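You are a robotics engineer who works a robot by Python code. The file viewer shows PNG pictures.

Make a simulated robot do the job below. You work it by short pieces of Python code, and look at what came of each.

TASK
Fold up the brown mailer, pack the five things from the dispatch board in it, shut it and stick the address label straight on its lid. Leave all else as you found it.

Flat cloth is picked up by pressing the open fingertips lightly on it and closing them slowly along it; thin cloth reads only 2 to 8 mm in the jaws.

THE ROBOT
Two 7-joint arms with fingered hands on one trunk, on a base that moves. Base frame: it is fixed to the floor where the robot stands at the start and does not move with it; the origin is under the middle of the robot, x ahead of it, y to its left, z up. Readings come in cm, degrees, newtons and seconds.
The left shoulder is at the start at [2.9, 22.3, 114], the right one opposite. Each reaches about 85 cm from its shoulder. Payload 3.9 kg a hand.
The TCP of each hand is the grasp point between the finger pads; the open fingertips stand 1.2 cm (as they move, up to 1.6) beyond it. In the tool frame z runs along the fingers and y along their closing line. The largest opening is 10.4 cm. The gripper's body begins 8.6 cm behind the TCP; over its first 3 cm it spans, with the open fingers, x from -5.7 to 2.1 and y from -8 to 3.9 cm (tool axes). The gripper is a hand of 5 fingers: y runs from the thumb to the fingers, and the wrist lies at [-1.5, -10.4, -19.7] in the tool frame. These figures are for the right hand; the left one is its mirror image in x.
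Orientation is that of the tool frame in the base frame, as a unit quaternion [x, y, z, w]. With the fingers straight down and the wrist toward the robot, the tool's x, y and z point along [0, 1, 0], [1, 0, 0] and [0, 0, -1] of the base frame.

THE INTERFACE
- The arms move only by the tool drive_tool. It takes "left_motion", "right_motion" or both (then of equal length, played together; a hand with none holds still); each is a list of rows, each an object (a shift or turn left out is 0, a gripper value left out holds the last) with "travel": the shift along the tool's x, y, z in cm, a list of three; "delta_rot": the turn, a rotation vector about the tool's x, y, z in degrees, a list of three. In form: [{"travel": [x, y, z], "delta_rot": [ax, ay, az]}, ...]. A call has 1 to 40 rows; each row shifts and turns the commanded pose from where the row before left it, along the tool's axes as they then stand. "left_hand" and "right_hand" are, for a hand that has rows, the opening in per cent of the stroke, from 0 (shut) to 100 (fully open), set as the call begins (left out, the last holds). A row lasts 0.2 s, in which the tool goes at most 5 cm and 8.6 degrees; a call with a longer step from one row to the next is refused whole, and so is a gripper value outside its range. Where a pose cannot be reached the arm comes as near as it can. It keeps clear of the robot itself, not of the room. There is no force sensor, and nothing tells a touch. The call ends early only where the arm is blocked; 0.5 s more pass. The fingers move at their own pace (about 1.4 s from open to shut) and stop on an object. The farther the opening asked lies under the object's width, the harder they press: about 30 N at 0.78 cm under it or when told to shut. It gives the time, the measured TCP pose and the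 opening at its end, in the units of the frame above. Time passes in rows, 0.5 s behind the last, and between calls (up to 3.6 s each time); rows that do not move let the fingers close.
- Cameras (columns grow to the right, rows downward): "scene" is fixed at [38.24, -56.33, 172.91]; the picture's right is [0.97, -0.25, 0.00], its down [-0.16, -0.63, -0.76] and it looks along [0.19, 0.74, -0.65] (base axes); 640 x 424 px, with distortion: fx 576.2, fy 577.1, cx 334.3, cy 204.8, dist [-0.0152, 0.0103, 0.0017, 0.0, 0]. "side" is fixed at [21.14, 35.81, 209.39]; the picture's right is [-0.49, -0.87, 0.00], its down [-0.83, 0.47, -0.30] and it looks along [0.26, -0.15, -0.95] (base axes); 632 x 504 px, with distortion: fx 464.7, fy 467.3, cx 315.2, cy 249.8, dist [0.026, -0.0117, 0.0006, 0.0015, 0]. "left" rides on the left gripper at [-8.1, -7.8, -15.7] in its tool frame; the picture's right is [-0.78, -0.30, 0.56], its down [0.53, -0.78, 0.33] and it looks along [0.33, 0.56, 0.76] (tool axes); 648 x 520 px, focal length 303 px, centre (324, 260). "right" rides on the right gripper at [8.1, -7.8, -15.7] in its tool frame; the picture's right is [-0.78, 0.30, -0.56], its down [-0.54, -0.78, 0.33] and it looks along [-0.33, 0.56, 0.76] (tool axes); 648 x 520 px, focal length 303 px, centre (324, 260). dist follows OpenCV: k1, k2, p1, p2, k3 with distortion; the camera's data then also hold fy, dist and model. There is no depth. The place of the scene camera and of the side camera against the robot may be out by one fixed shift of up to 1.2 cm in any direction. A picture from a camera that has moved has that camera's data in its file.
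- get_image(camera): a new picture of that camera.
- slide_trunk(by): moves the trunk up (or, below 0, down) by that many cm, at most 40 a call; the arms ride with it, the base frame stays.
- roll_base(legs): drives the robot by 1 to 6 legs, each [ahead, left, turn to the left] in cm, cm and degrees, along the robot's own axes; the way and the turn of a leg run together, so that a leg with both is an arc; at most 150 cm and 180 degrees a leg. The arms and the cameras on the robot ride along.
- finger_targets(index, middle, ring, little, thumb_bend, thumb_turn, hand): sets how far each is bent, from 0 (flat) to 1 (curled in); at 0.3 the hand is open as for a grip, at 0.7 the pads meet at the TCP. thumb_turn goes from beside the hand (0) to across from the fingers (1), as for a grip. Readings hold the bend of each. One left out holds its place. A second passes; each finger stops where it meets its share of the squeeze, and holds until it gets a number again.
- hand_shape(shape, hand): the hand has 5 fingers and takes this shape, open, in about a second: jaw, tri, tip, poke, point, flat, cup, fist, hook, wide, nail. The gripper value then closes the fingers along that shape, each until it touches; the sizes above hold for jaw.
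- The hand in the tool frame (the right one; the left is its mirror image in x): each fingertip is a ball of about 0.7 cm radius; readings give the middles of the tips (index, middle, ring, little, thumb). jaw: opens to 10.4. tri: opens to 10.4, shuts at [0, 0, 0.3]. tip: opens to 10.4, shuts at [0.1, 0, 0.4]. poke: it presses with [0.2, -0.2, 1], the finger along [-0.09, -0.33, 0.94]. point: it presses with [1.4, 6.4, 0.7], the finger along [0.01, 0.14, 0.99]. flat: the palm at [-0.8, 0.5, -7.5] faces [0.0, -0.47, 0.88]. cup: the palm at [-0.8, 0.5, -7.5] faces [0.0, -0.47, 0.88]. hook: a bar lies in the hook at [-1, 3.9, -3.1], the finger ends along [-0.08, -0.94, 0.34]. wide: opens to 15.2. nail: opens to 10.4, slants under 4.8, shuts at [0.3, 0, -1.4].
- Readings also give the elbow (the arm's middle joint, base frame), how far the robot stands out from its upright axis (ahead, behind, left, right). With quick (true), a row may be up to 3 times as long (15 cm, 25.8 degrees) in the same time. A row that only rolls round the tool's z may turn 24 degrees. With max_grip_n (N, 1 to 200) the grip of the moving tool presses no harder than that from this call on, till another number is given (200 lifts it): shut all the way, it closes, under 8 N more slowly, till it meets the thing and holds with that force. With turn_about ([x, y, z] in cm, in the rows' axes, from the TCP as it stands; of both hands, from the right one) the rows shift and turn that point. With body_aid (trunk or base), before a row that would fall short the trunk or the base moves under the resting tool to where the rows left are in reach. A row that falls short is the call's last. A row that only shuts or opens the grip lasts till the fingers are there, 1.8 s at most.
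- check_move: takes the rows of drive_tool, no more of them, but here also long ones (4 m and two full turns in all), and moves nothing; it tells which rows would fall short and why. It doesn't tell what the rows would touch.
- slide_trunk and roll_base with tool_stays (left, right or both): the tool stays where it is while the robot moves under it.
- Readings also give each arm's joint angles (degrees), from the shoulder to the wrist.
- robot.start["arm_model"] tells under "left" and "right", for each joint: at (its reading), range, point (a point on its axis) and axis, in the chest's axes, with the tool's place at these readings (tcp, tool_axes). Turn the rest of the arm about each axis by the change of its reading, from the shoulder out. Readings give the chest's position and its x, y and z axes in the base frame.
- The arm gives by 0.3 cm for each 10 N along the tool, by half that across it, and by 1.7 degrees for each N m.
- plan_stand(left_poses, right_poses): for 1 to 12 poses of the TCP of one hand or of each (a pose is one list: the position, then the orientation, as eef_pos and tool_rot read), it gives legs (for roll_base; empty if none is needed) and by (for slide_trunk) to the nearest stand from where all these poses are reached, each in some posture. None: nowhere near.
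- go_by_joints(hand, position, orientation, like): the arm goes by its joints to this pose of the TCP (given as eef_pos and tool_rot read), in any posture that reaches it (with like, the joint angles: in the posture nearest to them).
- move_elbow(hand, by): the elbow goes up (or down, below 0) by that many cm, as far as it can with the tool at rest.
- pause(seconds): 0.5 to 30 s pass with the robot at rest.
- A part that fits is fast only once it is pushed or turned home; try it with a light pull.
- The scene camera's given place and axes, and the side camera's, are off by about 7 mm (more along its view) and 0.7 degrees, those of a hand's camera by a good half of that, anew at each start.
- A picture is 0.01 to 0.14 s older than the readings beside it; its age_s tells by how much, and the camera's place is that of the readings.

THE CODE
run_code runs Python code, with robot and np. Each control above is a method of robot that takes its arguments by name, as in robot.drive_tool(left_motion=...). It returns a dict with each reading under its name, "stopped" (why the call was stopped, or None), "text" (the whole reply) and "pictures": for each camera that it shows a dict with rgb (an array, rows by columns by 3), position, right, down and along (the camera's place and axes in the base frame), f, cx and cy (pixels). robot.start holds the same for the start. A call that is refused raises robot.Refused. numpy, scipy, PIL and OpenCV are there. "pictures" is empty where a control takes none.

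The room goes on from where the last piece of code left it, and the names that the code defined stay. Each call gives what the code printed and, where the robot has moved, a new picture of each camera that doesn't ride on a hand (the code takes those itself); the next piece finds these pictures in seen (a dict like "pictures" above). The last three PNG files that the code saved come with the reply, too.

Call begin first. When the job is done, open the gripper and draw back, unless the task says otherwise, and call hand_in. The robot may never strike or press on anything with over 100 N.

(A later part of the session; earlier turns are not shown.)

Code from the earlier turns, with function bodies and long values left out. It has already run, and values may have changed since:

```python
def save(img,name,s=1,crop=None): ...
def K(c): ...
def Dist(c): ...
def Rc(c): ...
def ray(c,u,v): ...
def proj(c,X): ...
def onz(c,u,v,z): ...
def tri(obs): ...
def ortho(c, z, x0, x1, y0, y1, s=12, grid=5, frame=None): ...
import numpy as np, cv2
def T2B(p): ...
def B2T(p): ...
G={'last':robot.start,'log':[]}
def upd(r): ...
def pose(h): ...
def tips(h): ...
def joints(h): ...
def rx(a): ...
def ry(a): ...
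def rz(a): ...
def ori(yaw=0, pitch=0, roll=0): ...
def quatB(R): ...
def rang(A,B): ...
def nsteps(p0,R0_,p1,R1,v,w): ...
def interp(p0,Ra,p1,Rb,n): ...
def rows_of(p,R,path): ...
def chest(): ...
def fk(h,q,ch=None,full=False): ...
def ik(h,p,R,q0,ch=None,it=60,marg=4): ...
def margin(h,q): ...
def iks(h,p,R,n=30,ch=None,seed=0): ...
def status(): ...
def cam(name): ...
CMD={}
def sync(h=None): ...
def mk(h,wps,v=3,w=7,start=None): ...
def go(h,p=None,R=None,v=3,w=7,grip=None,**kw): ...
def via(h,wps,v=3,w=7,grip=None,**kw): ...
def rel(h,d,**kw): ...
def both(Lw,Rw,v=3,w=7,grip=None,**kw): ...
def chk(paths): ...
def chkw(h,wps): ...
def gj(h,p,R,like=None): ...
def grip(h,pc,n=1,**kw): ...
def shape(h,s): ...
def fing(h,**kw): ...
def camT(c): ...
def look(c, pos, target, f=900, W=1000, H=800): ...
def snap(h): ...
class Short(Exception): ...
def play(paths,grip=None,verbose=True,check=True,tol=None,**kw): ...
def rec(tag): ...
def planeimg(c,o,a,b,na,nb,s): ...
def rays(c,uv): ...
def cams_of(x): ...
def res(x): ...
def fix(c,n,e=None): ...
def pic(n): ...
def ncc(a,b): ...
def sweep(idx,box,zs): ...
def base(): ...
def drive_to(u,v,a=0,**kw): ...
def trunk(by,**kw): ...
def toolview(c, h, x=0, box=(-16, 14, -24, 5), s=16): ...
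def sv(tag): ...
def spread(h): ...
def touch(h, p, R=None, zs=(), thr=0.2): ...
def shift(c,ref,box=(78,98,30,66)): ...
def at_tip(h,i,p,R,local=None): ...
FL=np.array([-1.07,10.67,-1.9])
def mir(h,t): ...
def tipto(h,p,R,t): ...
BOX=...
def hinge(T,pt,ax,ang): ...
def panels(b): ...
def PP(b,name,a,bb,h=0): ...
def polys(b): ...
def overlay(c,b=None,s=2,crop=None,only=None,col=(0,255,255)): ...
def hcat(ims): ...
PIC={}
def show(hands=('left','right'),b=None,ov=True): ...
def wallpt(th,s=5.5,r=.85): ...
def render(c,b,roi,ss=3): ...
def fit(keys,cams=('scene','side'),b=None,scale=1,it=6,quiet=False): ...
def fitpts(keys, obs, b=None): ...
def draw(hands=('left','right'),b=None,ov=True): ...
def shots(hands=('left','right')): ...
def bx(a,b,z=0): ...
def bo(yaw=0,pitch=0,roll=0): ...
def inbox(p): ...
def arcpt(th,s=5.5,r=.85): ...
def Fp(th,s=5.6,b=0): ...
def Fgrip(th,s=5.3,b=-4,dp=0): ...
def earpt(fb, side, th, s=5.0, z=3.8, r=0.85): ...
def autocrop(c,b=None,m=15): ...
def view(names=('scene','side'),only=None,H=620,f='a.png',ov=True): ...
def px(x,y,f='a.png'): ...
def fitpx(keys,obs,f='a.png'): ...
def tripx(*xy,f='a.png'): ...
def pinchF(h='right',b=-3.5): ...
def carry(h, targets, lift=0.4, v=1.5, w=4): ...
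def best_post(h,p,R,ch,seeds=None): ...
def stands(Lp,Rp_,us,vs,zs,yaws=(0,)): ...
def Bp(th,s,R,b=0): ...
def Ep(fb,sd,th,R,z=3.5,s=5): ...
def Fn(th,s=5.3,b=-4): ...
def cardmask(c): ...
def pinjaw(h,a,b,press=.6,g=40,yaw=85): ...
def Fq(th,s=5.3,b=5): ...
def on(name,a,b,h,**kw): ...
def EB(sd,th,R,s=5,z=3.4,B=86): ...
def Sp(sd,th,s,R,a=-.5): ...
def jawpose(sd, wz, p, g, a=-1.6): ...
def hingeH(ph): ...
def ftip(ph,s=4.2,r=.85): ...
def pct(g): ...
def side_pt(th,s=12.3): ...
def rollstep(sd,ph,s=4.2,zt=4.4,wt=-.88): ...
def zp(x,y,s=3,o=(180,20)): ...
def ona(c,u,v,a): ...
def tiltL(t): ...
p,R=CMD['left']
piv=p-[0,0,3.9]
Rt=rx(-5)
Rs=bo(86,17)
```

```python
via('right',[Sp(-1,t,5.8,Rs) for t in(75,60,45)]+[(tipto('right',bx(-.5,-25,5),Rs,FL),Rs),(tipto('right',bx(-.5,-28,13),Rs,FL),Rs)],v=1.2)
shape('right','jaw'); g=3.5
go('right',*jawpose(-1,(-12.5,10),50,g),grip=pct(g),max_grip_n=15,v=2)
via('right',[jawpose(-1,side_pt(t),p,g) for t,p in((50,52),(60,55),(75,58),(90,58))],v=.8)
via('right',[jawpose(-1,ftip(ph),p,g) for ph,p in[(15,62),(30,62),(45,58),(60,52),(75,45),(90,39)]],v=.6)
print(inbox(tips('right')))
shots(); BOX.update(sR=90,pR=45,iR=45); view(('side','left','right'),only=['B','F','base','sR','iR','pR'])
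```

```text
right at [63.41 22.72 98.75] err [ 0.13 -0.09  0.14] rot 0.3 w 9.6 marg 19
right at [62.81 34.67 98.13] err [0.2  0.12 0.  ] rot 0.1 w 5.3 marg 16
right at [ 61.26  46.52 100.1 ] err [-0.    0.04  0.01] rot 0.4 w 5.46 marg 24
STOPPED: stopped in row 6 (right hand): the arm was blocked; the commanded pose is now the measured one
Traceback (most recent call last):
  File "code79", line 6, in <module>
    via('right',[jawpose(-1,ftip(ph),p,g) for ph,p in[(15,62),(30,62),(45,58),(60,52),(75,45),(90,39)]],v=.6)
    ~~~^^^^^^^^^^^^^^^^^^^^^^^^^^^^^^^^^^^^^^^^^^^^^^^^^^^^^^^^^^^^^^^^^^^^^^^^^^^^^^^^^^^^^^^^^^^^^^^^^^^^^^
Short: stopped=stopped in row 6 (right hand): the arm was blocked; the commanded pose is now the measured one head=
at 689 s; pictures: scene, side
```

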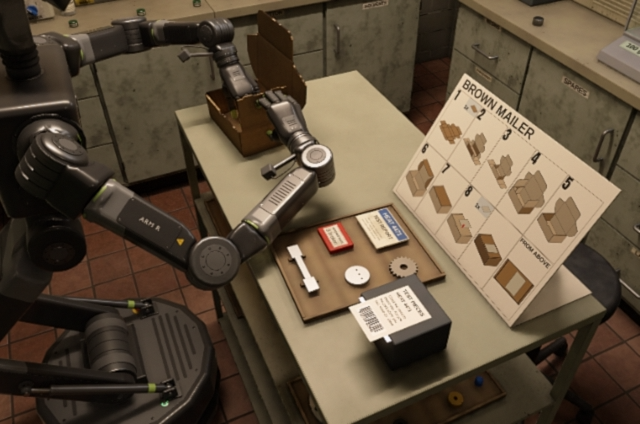

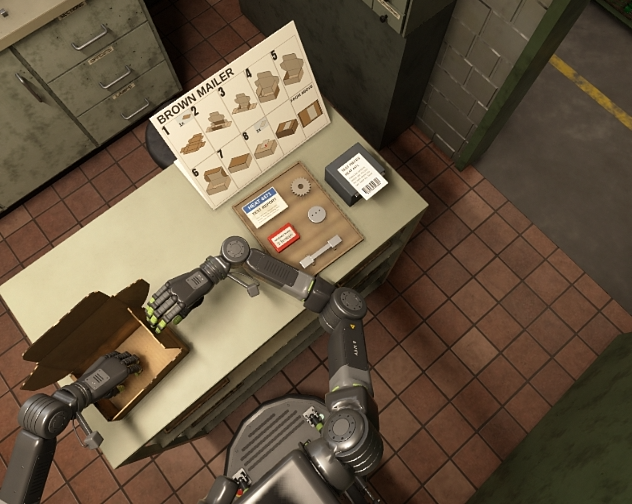

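```python
print(G['last']['text'][:300]); status()
p,R,pts,axs=fk('right',joints('right'),None,True); print(pts)
shots(); save(PIC['scene']['rgb'],'a.png',4,(150,120,460,340)); save(PIC['side']['rgb'],'b.png',4,(200,160,400,350))
print(inbox(tips('right')))
```

```text
clock: 689.0
left_eef_pos: [46.67, 73.92, 91.94]
left_tool_rot: [0.982, 0.191, 0.001, -0.001]
left_width: 3.71
left_shape: jaw
left_bend: [0.57, 0.57, 0.56, 0.56, 0.56, 1.0]
left_fingertips: [[-0.63, 2.3, 0.42], [1.07, 2.49, 0.29], [2.71, 2.55, -0.07], [4.15, 2.72, -1.26], [-0.13, -2.45, 0.32]]
left
left p [59.47 64.07 91.94] z [ 0.  0. -1.] y [ 0.2  -0.98 -0.  ] w 3.71 q [ 76.9  44.7 -66.1 104.1  94.2 -69.3 -23.9] elb [ 40.36  97.7  105.13]
right p [ 61.56  47.58 100.59] z [-0.08  0.88 -0.47] y [-0.07  0.47  0.88] w 5.5 q [ 52.7  34.3 -38.8  81.7 145.6 -68.3 -79. ] elb [37.92 13.87 94.24]
chest [ 12.68  53.97 112.27] robot [13.12 53.96] 10.4 trunk [-23.8, 15.4] t 689.0
[[ 16.61  38.55 111.98]
 [ 16.56  31.6  111.97]
 [ 22.54  26.04 106.5 ]
 [ 38.06  14.08  94.42]
 [ 47.43  16.94  95.68]
 [ 65.28  25.7  100.92]
 [ 64.71  31.11 101.78]]
[[ -1.81 -10.72  12.96]
 [ -0.16 -10.76  12.91]
 [  1.59 -11.13  13.25]
 [  2.94 -12.08  13.88]
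 [ -1.13 -14.12   6.8 ]]
at 689 s; pictures: a.png, b.png
```

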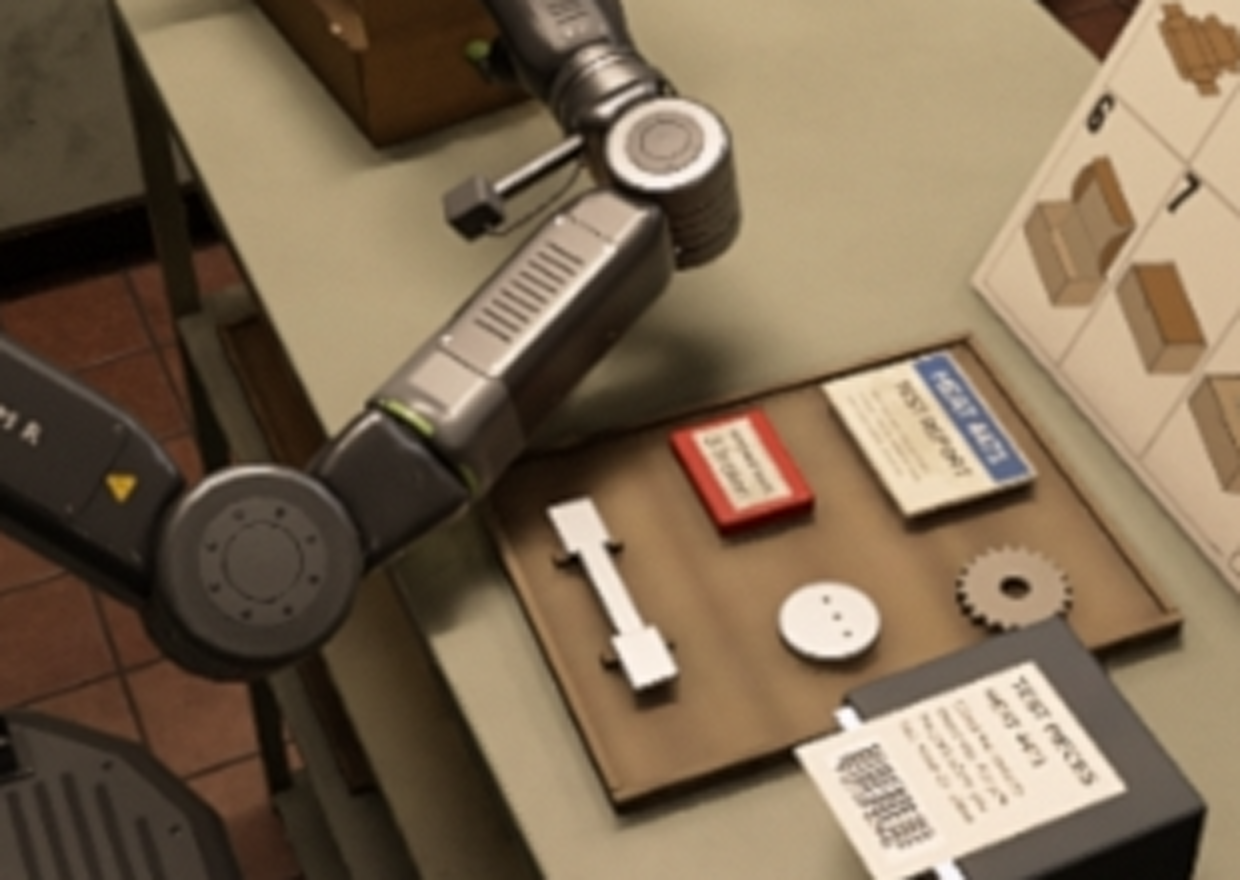

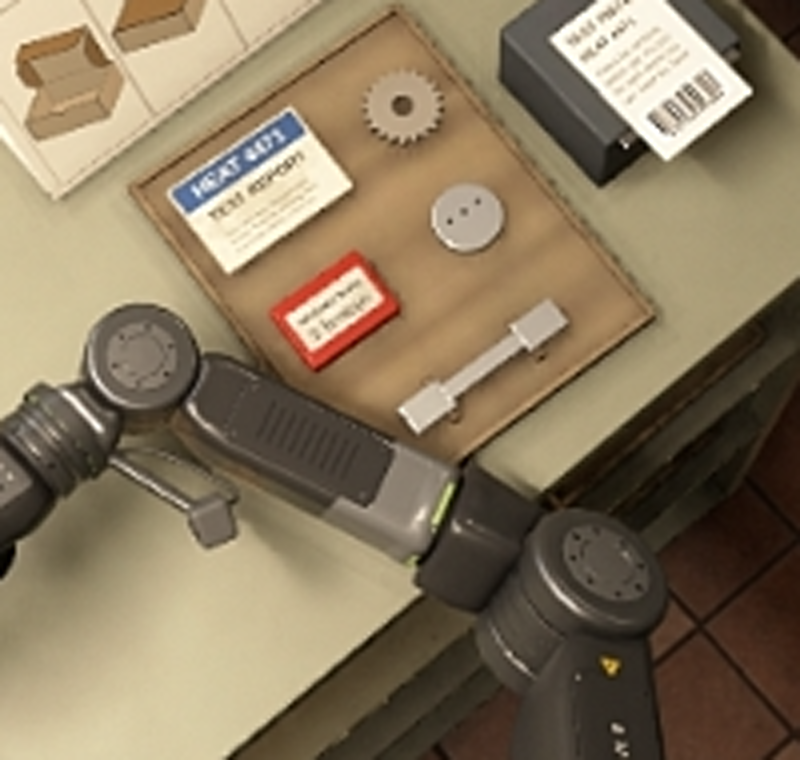

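```python
src=r'''
def elbow(h): return B2T(G['last'][h+'_elbow'])
def elb_up(h,z=110):
    d=z-elbow(h)[2]
    if d>1.5:
        r=upd(robot.move_elbow(hand=h,by=float(d))); print('elbow',h,elbow(h))
_play0=play
def play(paths,grip=None,verbose=True,guard=True,**kw):
    # in pieces of at most 8 rows when an elbow is low, lifting the elbow between them
    n=max(len(v) for v in paths.values()); paths={h:list(v)+[v[-1]]*(n-len(v)) for h,v in paths.items()}
    if not guard: return _play0(paths,grip,verbose,**kw)
    if kw.get('check',True):
        t=robot.check_move(**{h+'_motion':rows_of(*CMD[h],v[:40]) for h,v in paths.items()})['text']
        if 'every row is in reach' not in t or 'fall short' in t: raise Short(t)
    s=0
    while s<n:
        for h in paths:
            if elbow(h)[2]<102 and elbow(h)[0]>22: elb_up(h,108)
        k=6 if min(elbow(h)[2] for h in paths)<108 else 14
        r=_play0({h:v[s:s+k] for h,v in paths.items()},grip if s==0 else None,verbose and s+k>=n,**kw); s+=k
    return r
'''
open('lib10.py','w').write(src); exec(src)
elb_up('right',108)
pinC=CMD['left']; go('left',pinC[0]+[0,0,.6],None)
trunk(7,tool_stays='both'); go('left',*pinC,v=.5); status()
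shots(); view(('side','left','right'),only=['B','F','base','sR','iR','pR'],H=450)
```

```text
elbow right [38.87 10.89 99.13]
left at [59.34 64.02 92.34] err [ 0.13 -0.    0.29] rot 0.3 w 3.71 marg 40
chest [ 10.97  53.78 119.34] [-30.8, 8.4]
left at [59.12 64.04 91.87] err [-0.09  0.02  0.42] rot 0.2 w 3.83 marg 46
left p [59.12 64.04 91.87] z [ 0. -0. -1.] y [ 0.2  -0.98  0.  ] w 3.83 q [ 67.4  43.3 -69.9  98.3  91.3 -62.4 -30.8] elb [ 38.16  97.14 109.42]
right p [ 61.55  47.64 100.55] z [-0.08  0.88 -0.47] y [-0.07  0.47  0.88] w 5.5 q [ 55.5  35.9 -59.9  69.7 161.9 -70.1 -98.7] elb [ 37.41  13.61 103.87]
chest [ 11.01  53.72 119.3 ] robot [13.11 53.94] 10.4 trunk [-30.8, 8.4] t 693.4
at 693 s; pictures: scene, side, a.png
```

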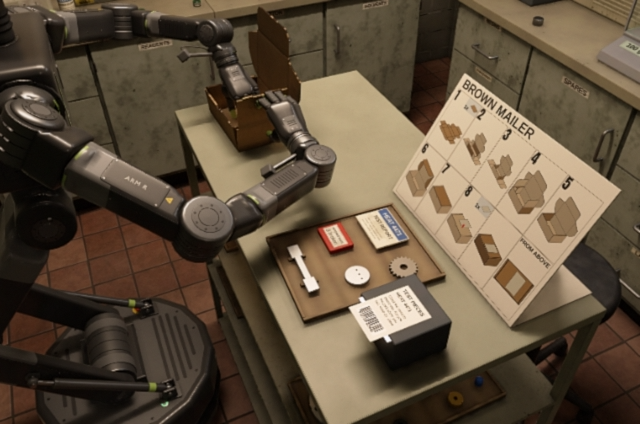

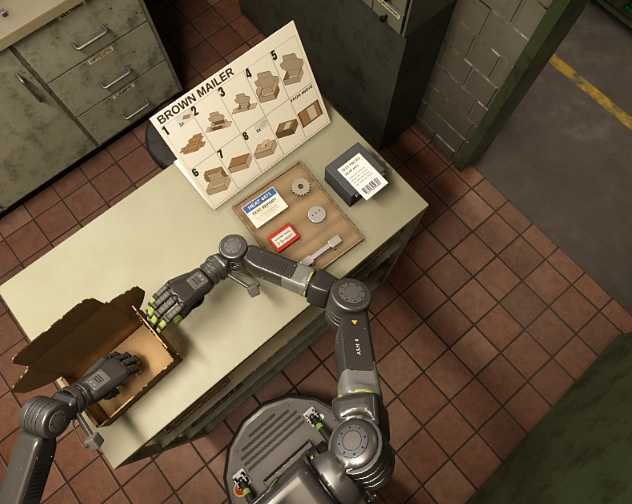

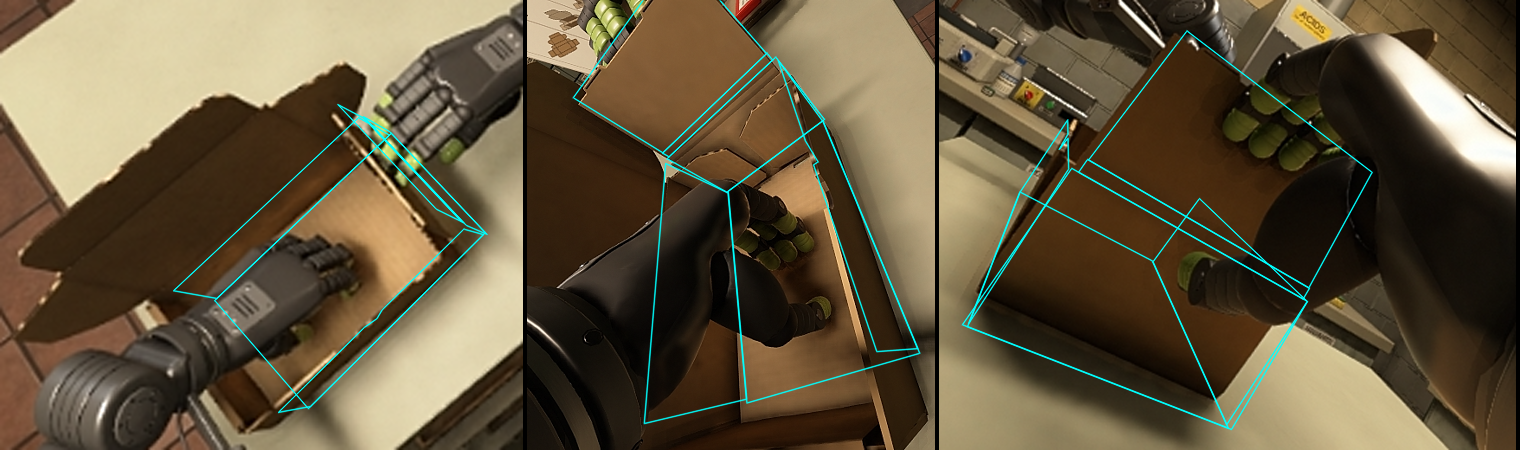

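```python
via('right',[(CMD['right'][0]+[.5,-5,1],bo(90,50)),(CMD['right'][0]+[1.5,-14,2],bo(88,45))],v=1.2)
rel('left',(0,0,2),v=1)
shots(); BOX.update(v=62.4,sR=55,pR=5,iR=5); fit(['u','v','yaw']); fit(['u','v','yaw','sR','B'],scale=.5); status()
view(('scene','side','left','right'),H=450)
```

```text
right at [ 63.17  33.73 102.63] err [0.12 0.08 0.13] rot 0.1 w 5.5 marg 21
left at [59.25 64.   93.52] err [ 0.05 -0.02  0.07] rot 0.1 w 3.73 marg 45
fit {'u': 61.44, 'v': 63.02, 'yaw': 3.41} 13176
fit {'u': 61.19, 'v': 62.79, 'yaw': 3.73, 'sR': 58.88, 'B': 85.0} 12605
left p [59.25 64.   93.52] z [ 0. -0. -1.] y [ 0.2  -0.98  0.  ] w 3.73 q [ 68.5  43.5 -69.2  99.1  92.  -63.9 -29.8] elb [ 38.68  97.15 110.2 ]
right p [ 63.17  33.79 102.67] z [-0.05  0.71 -0.71] y [-0.05  0.7   0.71] w 5.5 q [ 58.8  44.2 -46.6  63.6 142.6 -86.4 -83.9] elb [ 36.16   9.74 107.42]
chest [ 11.09  53.88 119.42] robot [13.11 53.94] 10.4 trunk [-30.8, 8.4] t 698.3
at 698 s; pictures: scene, side, a.png
```

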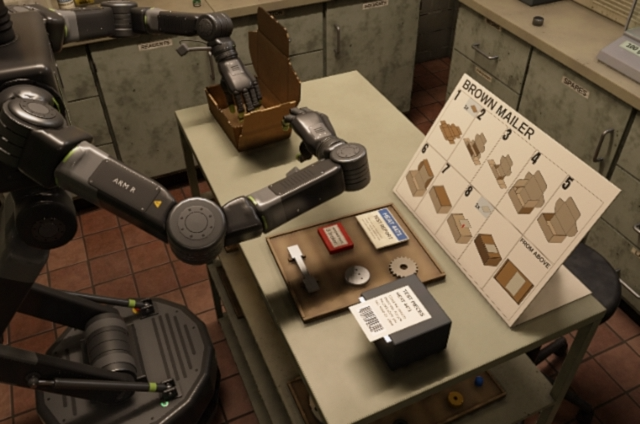

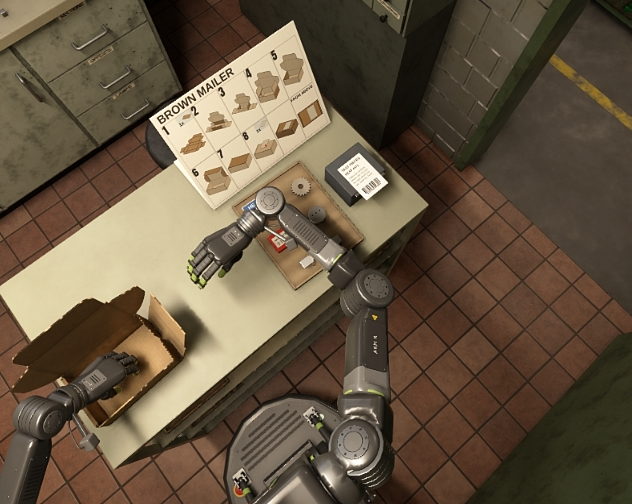

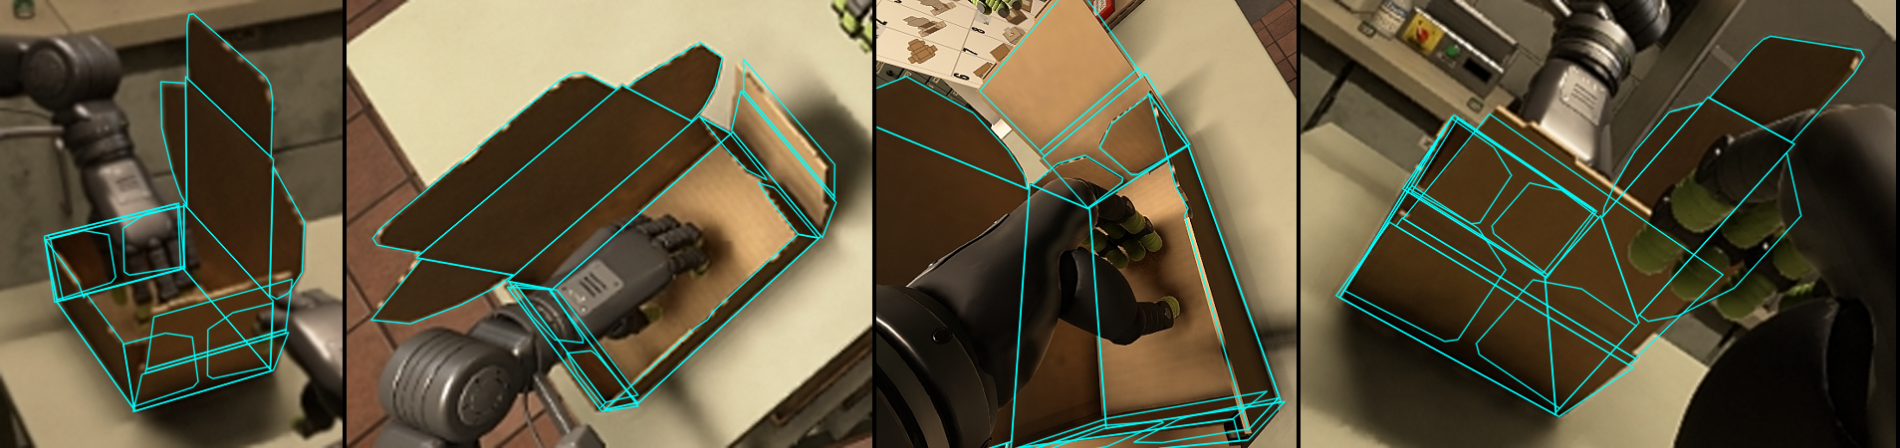

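```python
go('left',bx(-1.4,4.3,3),bo(-85,0),v=1); go('left',bx(-1.4,4.3,.85),None,v=.4)
via('right',[jawpose(-1,(-9.5,11),46,g)]+[jawpose(-1,side_pt(t),p,g) for t,p in((62,46),(75,47),(88,48))],v=.8)
via('right',[jawpose(-1,ftip(ph),p,g) for ph,p in[(15,49),(30,50),(45,50),(60,49),(75,45),(90,39)]],v=.6)
print(inbox(tips('right')),elbow('right'))
shots(); BOX.update(sR=90,pR=45,iR=45); view(('side','left','right'),only=['B','F','base','sR','iR','pR'])
```

```text
left at [59.54 67.07 93.59] err [0.03 0.08 0.04] rot 0.3 w 3.75 marg 47
left at [59.51 66.9  92.01] err [-0.   -0.09  0.61] rot 0.3 w 3.85 marg 48
right at [ 60.47  48.15 100.67] err [-0.08  0.1   0.19] rot 0.3 w 5.5 marg 25
right at [60.19 53.51 97.63] err [ 0.01 -0.13  0.21] rot 0.2 w 5.58 marg 34
[[ -2.19  -6.34   8.85]
 [ -0.47  -6.1    9.  ]
 [  1.23  -6.46   9.35]
 [  2.6   -7.08  10.26]
 [ -1.61 -11.72   4.62]] [ 38.68  14.86 104.35]
at 712 s; pictures: scene, side, a.png
```

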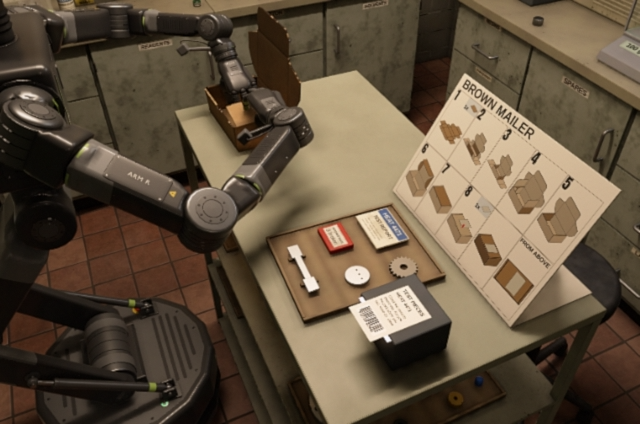

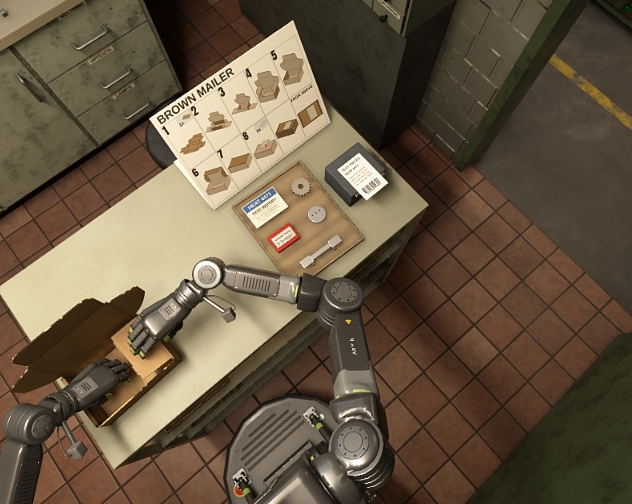

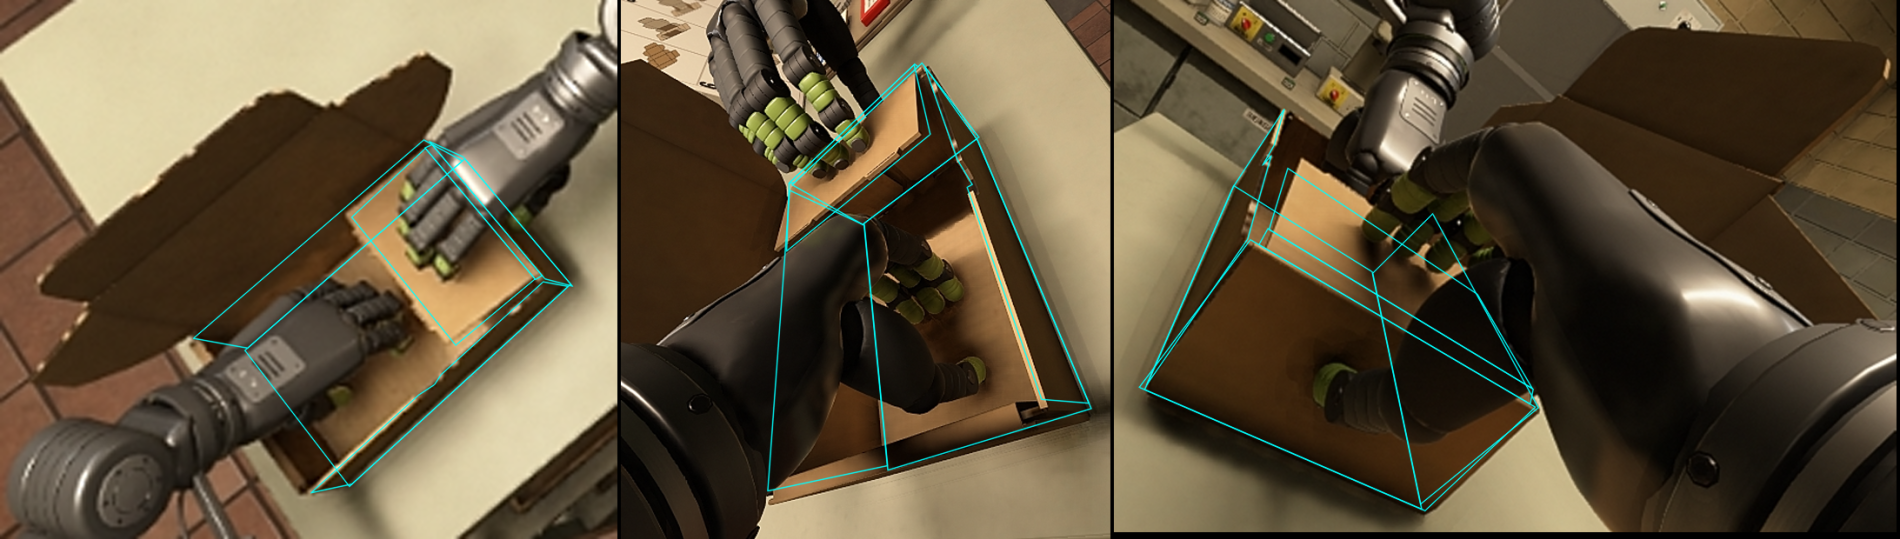

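```python
status()
print(BOX)
import inspect
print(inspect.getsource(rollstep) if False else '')
for ph,s,zt in[(100,4.2,4.5),(110,4.2,4.5),(120,4.2,4.5),(130,4.1,4.4),(140,4.1,4.3),(150,4.0,4.1)]:
    ps,g,p=rollstep(-1,ph,s,zt); print(ph,np.round(inbox(ps[0]),2),g,p)
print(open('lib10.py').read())
```

```text
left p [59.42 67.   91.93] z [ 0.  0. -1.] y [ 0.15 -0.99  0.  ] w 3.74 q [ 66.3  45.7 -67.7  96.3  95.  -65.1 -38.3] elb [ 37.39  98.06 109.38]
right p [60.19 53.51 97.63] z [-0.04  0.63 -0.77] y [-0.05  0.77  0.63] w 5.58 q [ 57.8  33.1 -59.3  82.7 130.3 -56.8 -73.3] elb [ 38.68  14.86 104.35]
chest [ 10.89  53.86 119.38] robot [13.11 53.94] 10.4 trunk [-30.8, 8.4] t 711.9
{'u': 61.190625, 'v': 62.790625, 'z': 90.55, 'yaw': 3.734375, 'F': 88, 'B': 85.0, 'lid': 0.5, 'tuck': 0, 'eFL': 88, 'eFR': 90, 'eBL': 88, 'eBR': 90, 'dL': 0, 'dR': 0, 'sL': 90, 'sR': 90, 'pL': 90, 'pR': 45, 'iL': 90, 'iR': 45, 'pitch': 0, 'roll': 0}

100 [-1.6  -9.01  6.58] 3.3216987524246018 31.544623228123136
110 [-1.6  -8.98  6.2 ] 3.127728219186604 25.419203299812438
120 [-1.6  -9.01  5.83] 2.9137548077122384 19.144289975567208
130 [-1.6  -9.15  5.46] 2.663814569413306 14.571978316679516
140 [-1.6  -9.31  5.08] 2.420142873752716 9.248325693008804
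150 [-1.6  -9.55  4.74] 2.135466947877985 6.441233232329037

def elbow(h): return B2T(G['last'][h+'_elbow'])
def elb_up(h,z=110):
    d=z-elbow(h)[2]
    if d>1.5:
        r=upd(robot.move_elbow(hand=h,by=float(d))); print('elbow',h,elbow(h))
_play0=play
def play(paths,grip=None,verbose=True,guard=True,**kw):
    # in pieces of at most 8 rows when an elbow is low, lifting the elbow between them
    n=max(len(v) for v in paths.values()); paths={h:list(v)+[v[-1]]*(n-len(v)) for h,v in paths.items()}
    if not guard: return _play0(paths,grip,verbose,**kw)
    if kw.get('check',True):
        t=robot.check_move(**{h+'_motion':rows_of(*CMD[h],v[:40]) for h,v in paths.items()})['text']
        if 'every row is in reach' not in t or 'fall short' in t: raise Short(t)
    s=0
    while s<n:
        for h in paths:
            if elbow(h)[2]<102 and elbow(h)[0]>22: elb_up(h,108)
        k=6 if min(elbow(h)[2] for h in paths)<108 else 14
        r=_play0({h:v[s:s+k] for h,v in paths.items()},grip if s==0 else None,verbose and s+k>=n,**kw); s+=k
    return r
at 712 s; pictures: none, as the robot has not moved
```

```python
for ph,s,zt in[(100,4.2,4.5),(110,4.2,4.5),(120,4.2,4.5),(130,4.1,4.4)]:
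    ps,g,p=rollstep(-1,ph,s,zt); go('right',*ps,v=.5,w=4,grip=pct(g))
    print(ph,g,G['last']['right_gripper_width'] if 'right_gripper_width' in G['last'] else '')
shots()
BOX['pR']=65;BOX['iR']=65
view(['scene','side','right','left'])
```

```text
right at [60.29 53.47 97.36] err [ 0.11 -0.23  0.23] rot 0.2 w 4.68 marg 40
100 3.3216987524246018 
right at [60.37 53.69 97.01] err [ 0.19 -0.04  0.26] rot 0.3 w 4.68 marg 44
110 3.127728219186604 
right at [60.25 53.51 96.67] err [ 0.07 -0.19  0.29] rot 0.3 w 4.15 marg 50
120 2.9137548077122384 
right at [60.16 53.39 96.35] err [-0.03 -0.16  0.34] rot 0.2 w 3.74 marg 52
130 2.663814569413306
at 716 s; pictures: scene, side, a.png
```

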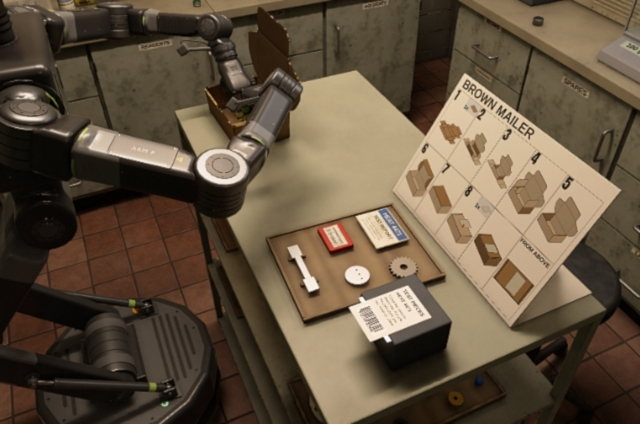

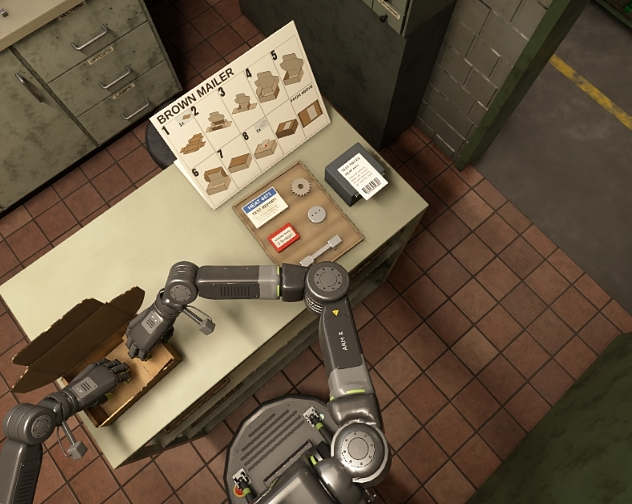

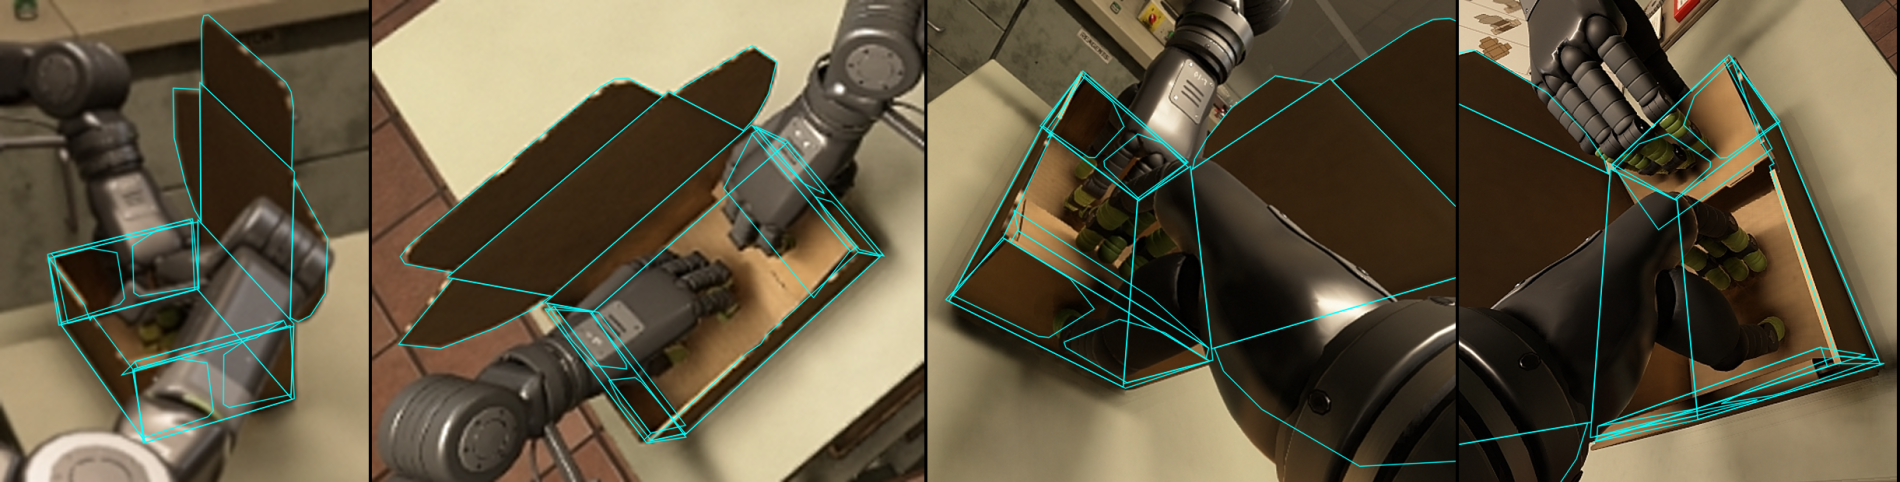

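```python
for ph,s,zt in[(140,4.1,4.3),(150,4.0,4.1)]:
    ps,g,p=rollstep(-1,ph,s,zt); go('right',*ps,v=.5,w=4,grip=pct(g))
shots()
BOX['pR']=75;BOX['iR']=75
view(['scene','side','right','left'])
print(inbox(pose('right')[0]), tips('right'))
```

```text
right at [60.24 53.38 96.03] err [ 0.04 -0.02  0.4 ] rot 0.2 w 3.64 marg 53
right at [60.33 53.18 95.76] err [0.12 0.03 0.47] rot 0.4 w 3.3 marg 52
[-1.48 -9.53  5.21] [[59.53 55.41 95.61]
 [61.29 55.62 95.75]
 [63.03 55.42 96.09]
 [64.38 55.5  97.22]
 [60.5  51.13 95.35]]
at 718 s; pictures: scene, side, a.png
```

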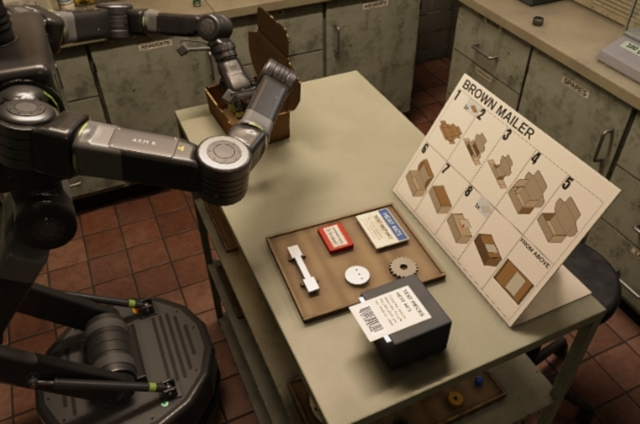

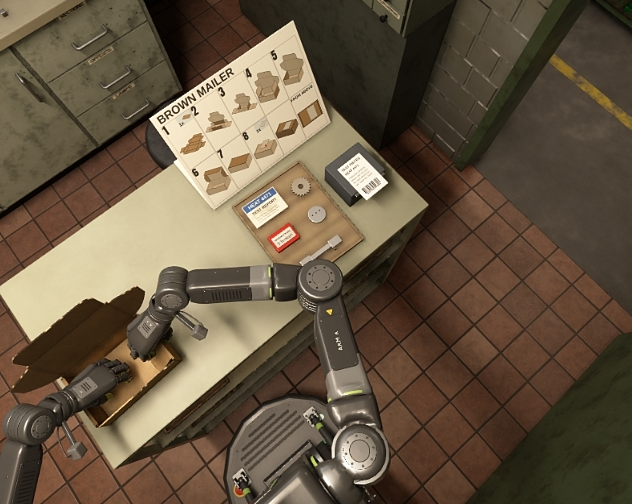

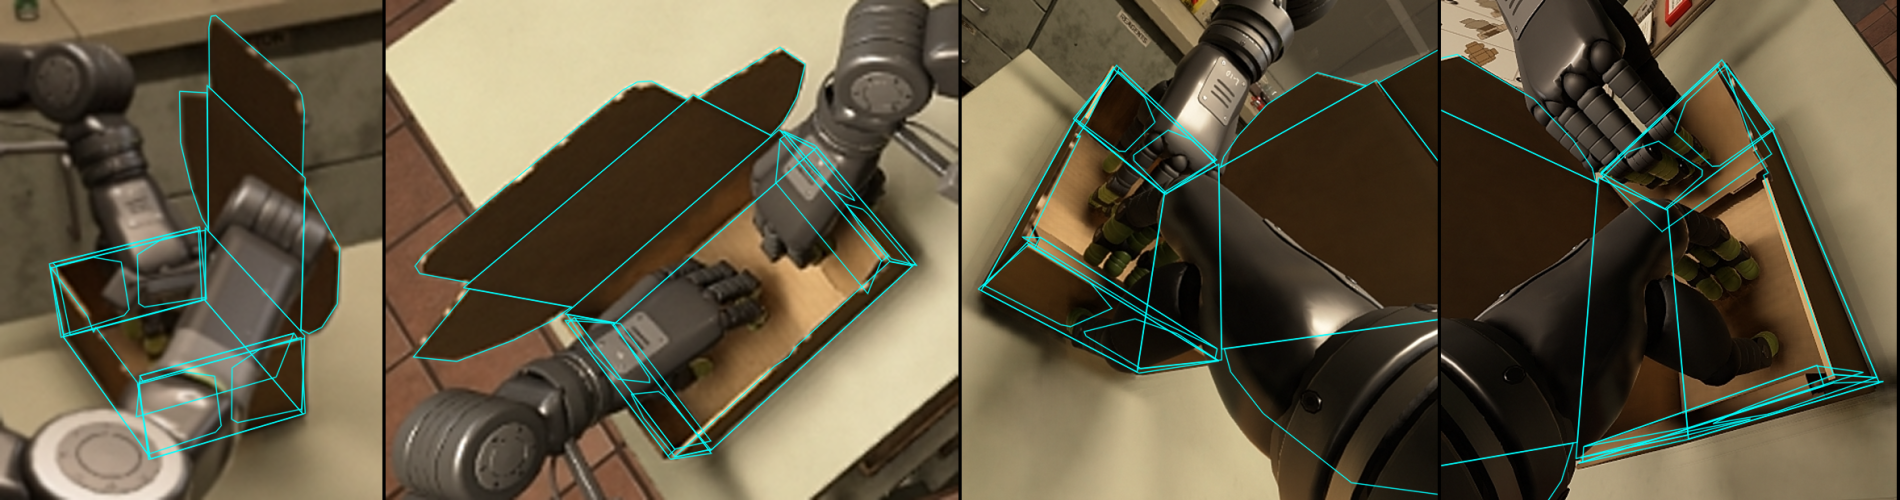

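```python
from PIL import Image
a=look(PIC['left'],None,bx(-2,-7,3),900,900,800)
b=look(PIC['side'],None,bx(-1,-7,3),2600,900,800)
def arr(x): return x['rgb'] if isinstance(x,dict) else x
save(np.hstack([arr(a),arr(b)]),'a.png')
print(G['last'].keys())
print({k:v for k,v in G['last'].items() if 'finger' in k or 'bend' in k})
```

```text
dict_keys(['stopped', 'text', 'clock', 'left_eef_pos', 'left_tool_rot', 'left_width', 'left_shape', 'left_bend', 'left_fingertips', 'left_joint angles', 'left_elbow', 'right_eef_pos', 'right_tool_rot', 'right_width', 'right_shape', 'right_bend', 'right_fingertips', 'right_joint angles', 'right_elbow', "right joints allow a turn about the tool's z of", 'trunk travel left (down, up)', 'robot x, y, heading', 'stands out', 'chest position', 'chest axes', 'pictures'])
{'left_bend': [0.55, 0.56, 0.56, 0.56, 0.55, 1.0], 'left_fingertips': [[-0.58, 2.61, 0.44], [1.14, 2.62, 0.37], [2.71, 2.55, -0.07], [4.15, 2.72, -1.26], [0.1, -2.67, 0.34]], 'right_bend': [0.58, 0.57, 0.6, 0.61, 0.59, 1.0], 'right_fingertips': [[0.65, 2.25, 0.41], [-1.12, 2.35, 0.29], [-2.85, 2.08, -0.08], [-4.2, 2.19, -1.19], [-0.03, -2.09, 0.17]]}
at 718 s; pictures: a.png
```

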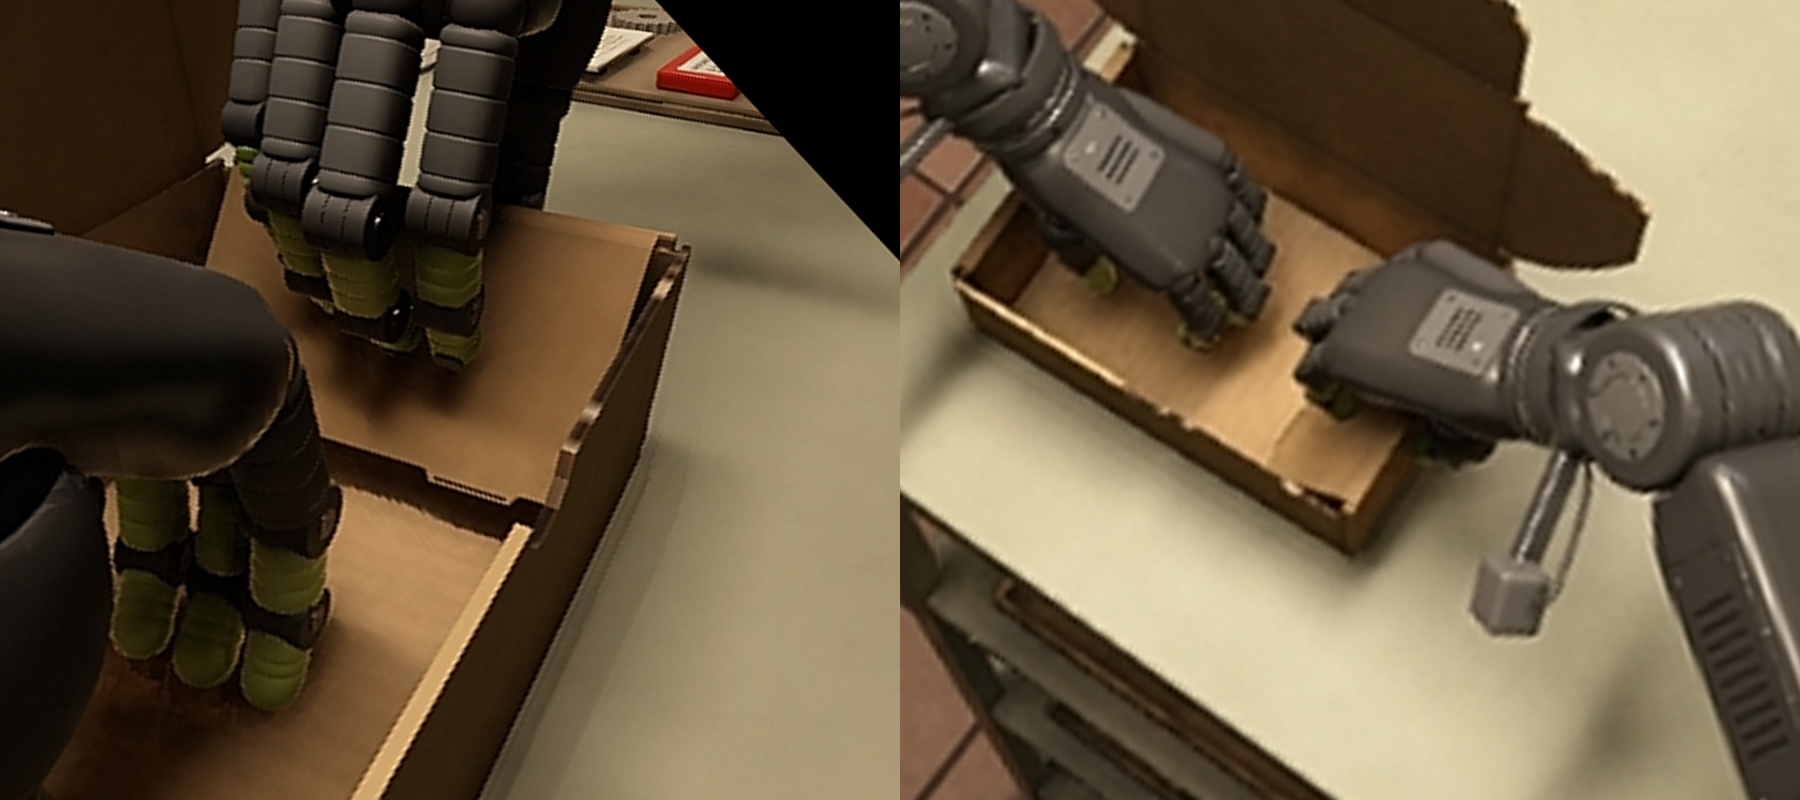

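```python
ps,g,p=rollstep(-1,152,4.3,3.9); print(inbox(ps[0]),g,p)
go('right',*ps,v=.3,w=4,grip=pct(g),max_grip_n=20)
grip('right',pct(g),3)
print(inbox(pose('right')[0]),G['last']['right_width'])
shots()
a=look(PIC['left'],None,bx(-2,-7,3),900,900,800)
b=look(PIC['side'],None,bx(-1,-7,3),2600,900,800)
save(np.hstack([arr(a),arr(b)]),'a.png')
```

```text
[-1.6  -9.52  4.45] 2.1455552480942846 4.137777188829285
right at [60.22 53.15 95.48] err [ 0.01 -0.04  0.48] rot 0.2 w 2.77 marg 51
right at [60.23 53.17 95.43] err [ 0.01 -0.02  0.43] rot 0.2 w 2.75 marg 51
[-1.59 -9.54  4.88] 2.75
at 720 s; pictures: scene, side, a.png
```

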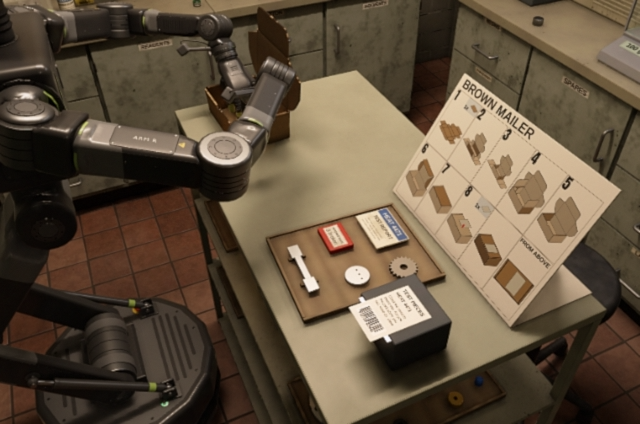

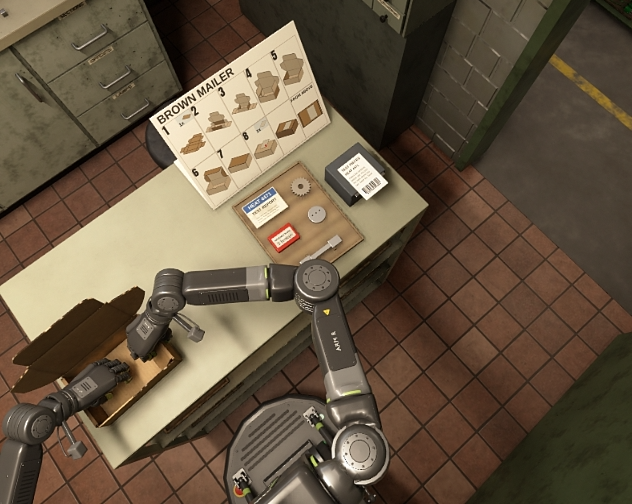

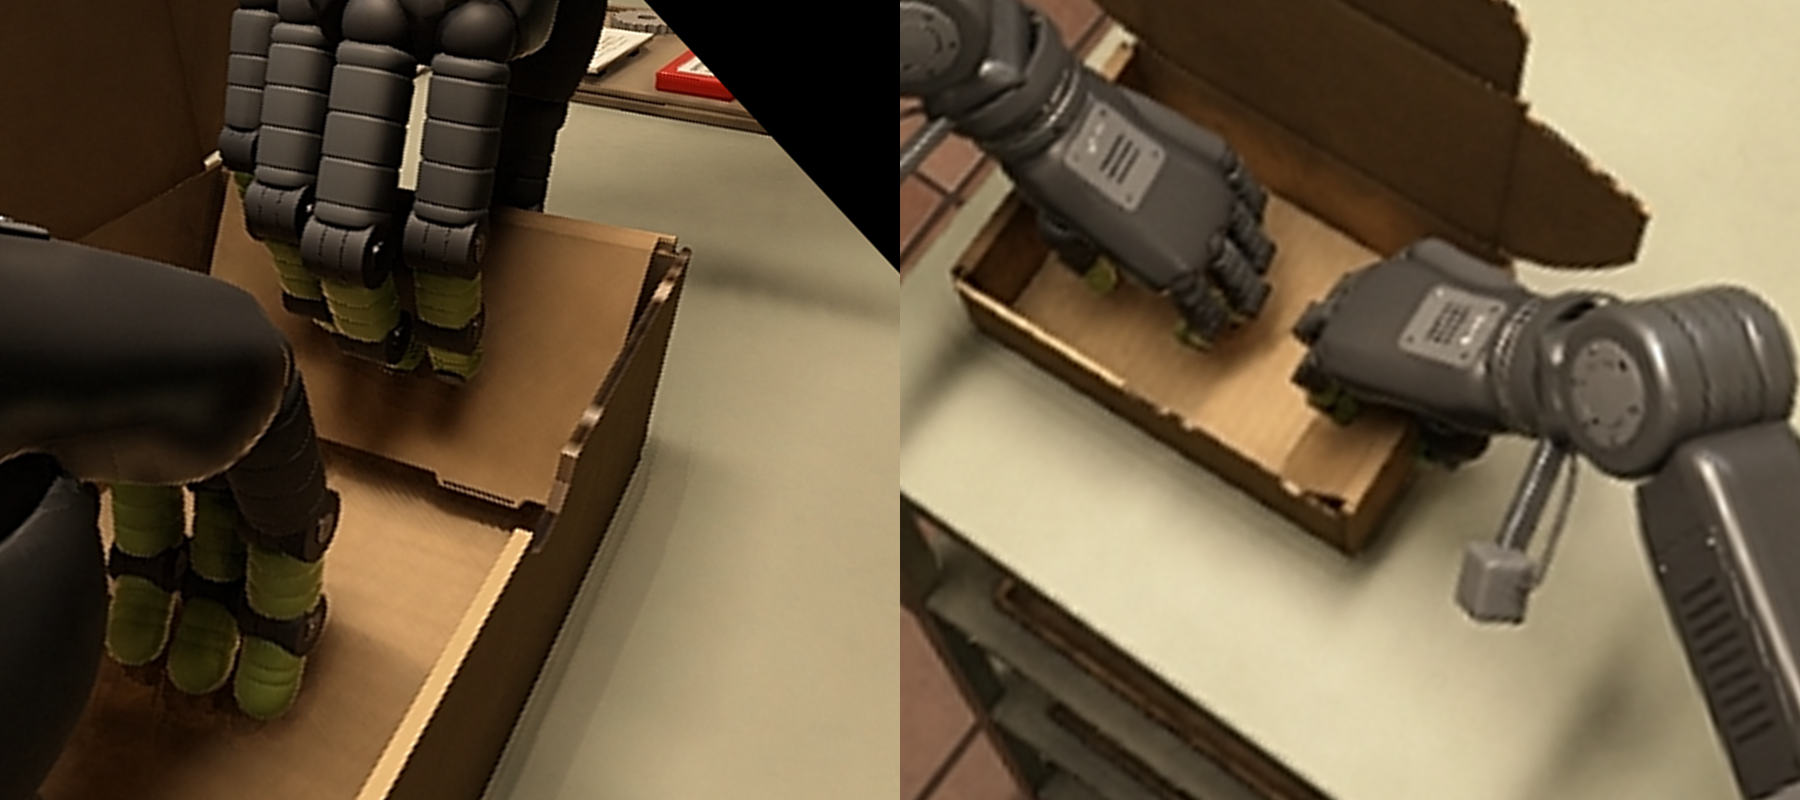

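```python
for ph in (160,168):
    ps,g,p=rollstep(-1,ph,4.3,3.7); print(inbox(ps[0]),g,p)
    go('right',*ps,v=.3,w=4,grip=pct(g),max_grip_n=22)
    grip('right',pct(g),2)
print(inbox(pose('right')[0]),G['last']['right_width'])
shots()
a=look(PIC['left'],None,bx(-2,-7,3),900,900,800)
b=look(PIC['side'],None,bx(-1,-7,3),2600,900,800)
save(np.hstack([arr(a),arr(b)]),'a.png')
```

```text
[-1.6  -9.75  4.16] 1.8956160485808342 1.7066306248428826
right at [60.28 52.81 95.01] err [ 0.05 -0.15  0.3 ] rot 0.3 w 2.31 marg 51
right at [60.19 52.9  95.01] err [-0.04 -0.06  0.3 ] rot 0.2 w 2.43 marg 51
[-1.6  -9.98  3.99] 1.6293734610950767 -3.7188838289447763
right at [60.15 52.81 95.06] err [-0.09  0.08  0.52] rot 0.0 w 1.93 marg 49
right at [60.15 52.83 95.07] err [-0.09  0.1   0.53] rot 0.2 w 1.99 marg 49
[-1.68 -9.88  4.52] 1.99
at 724 s; pictures: scene, side, a.png
```

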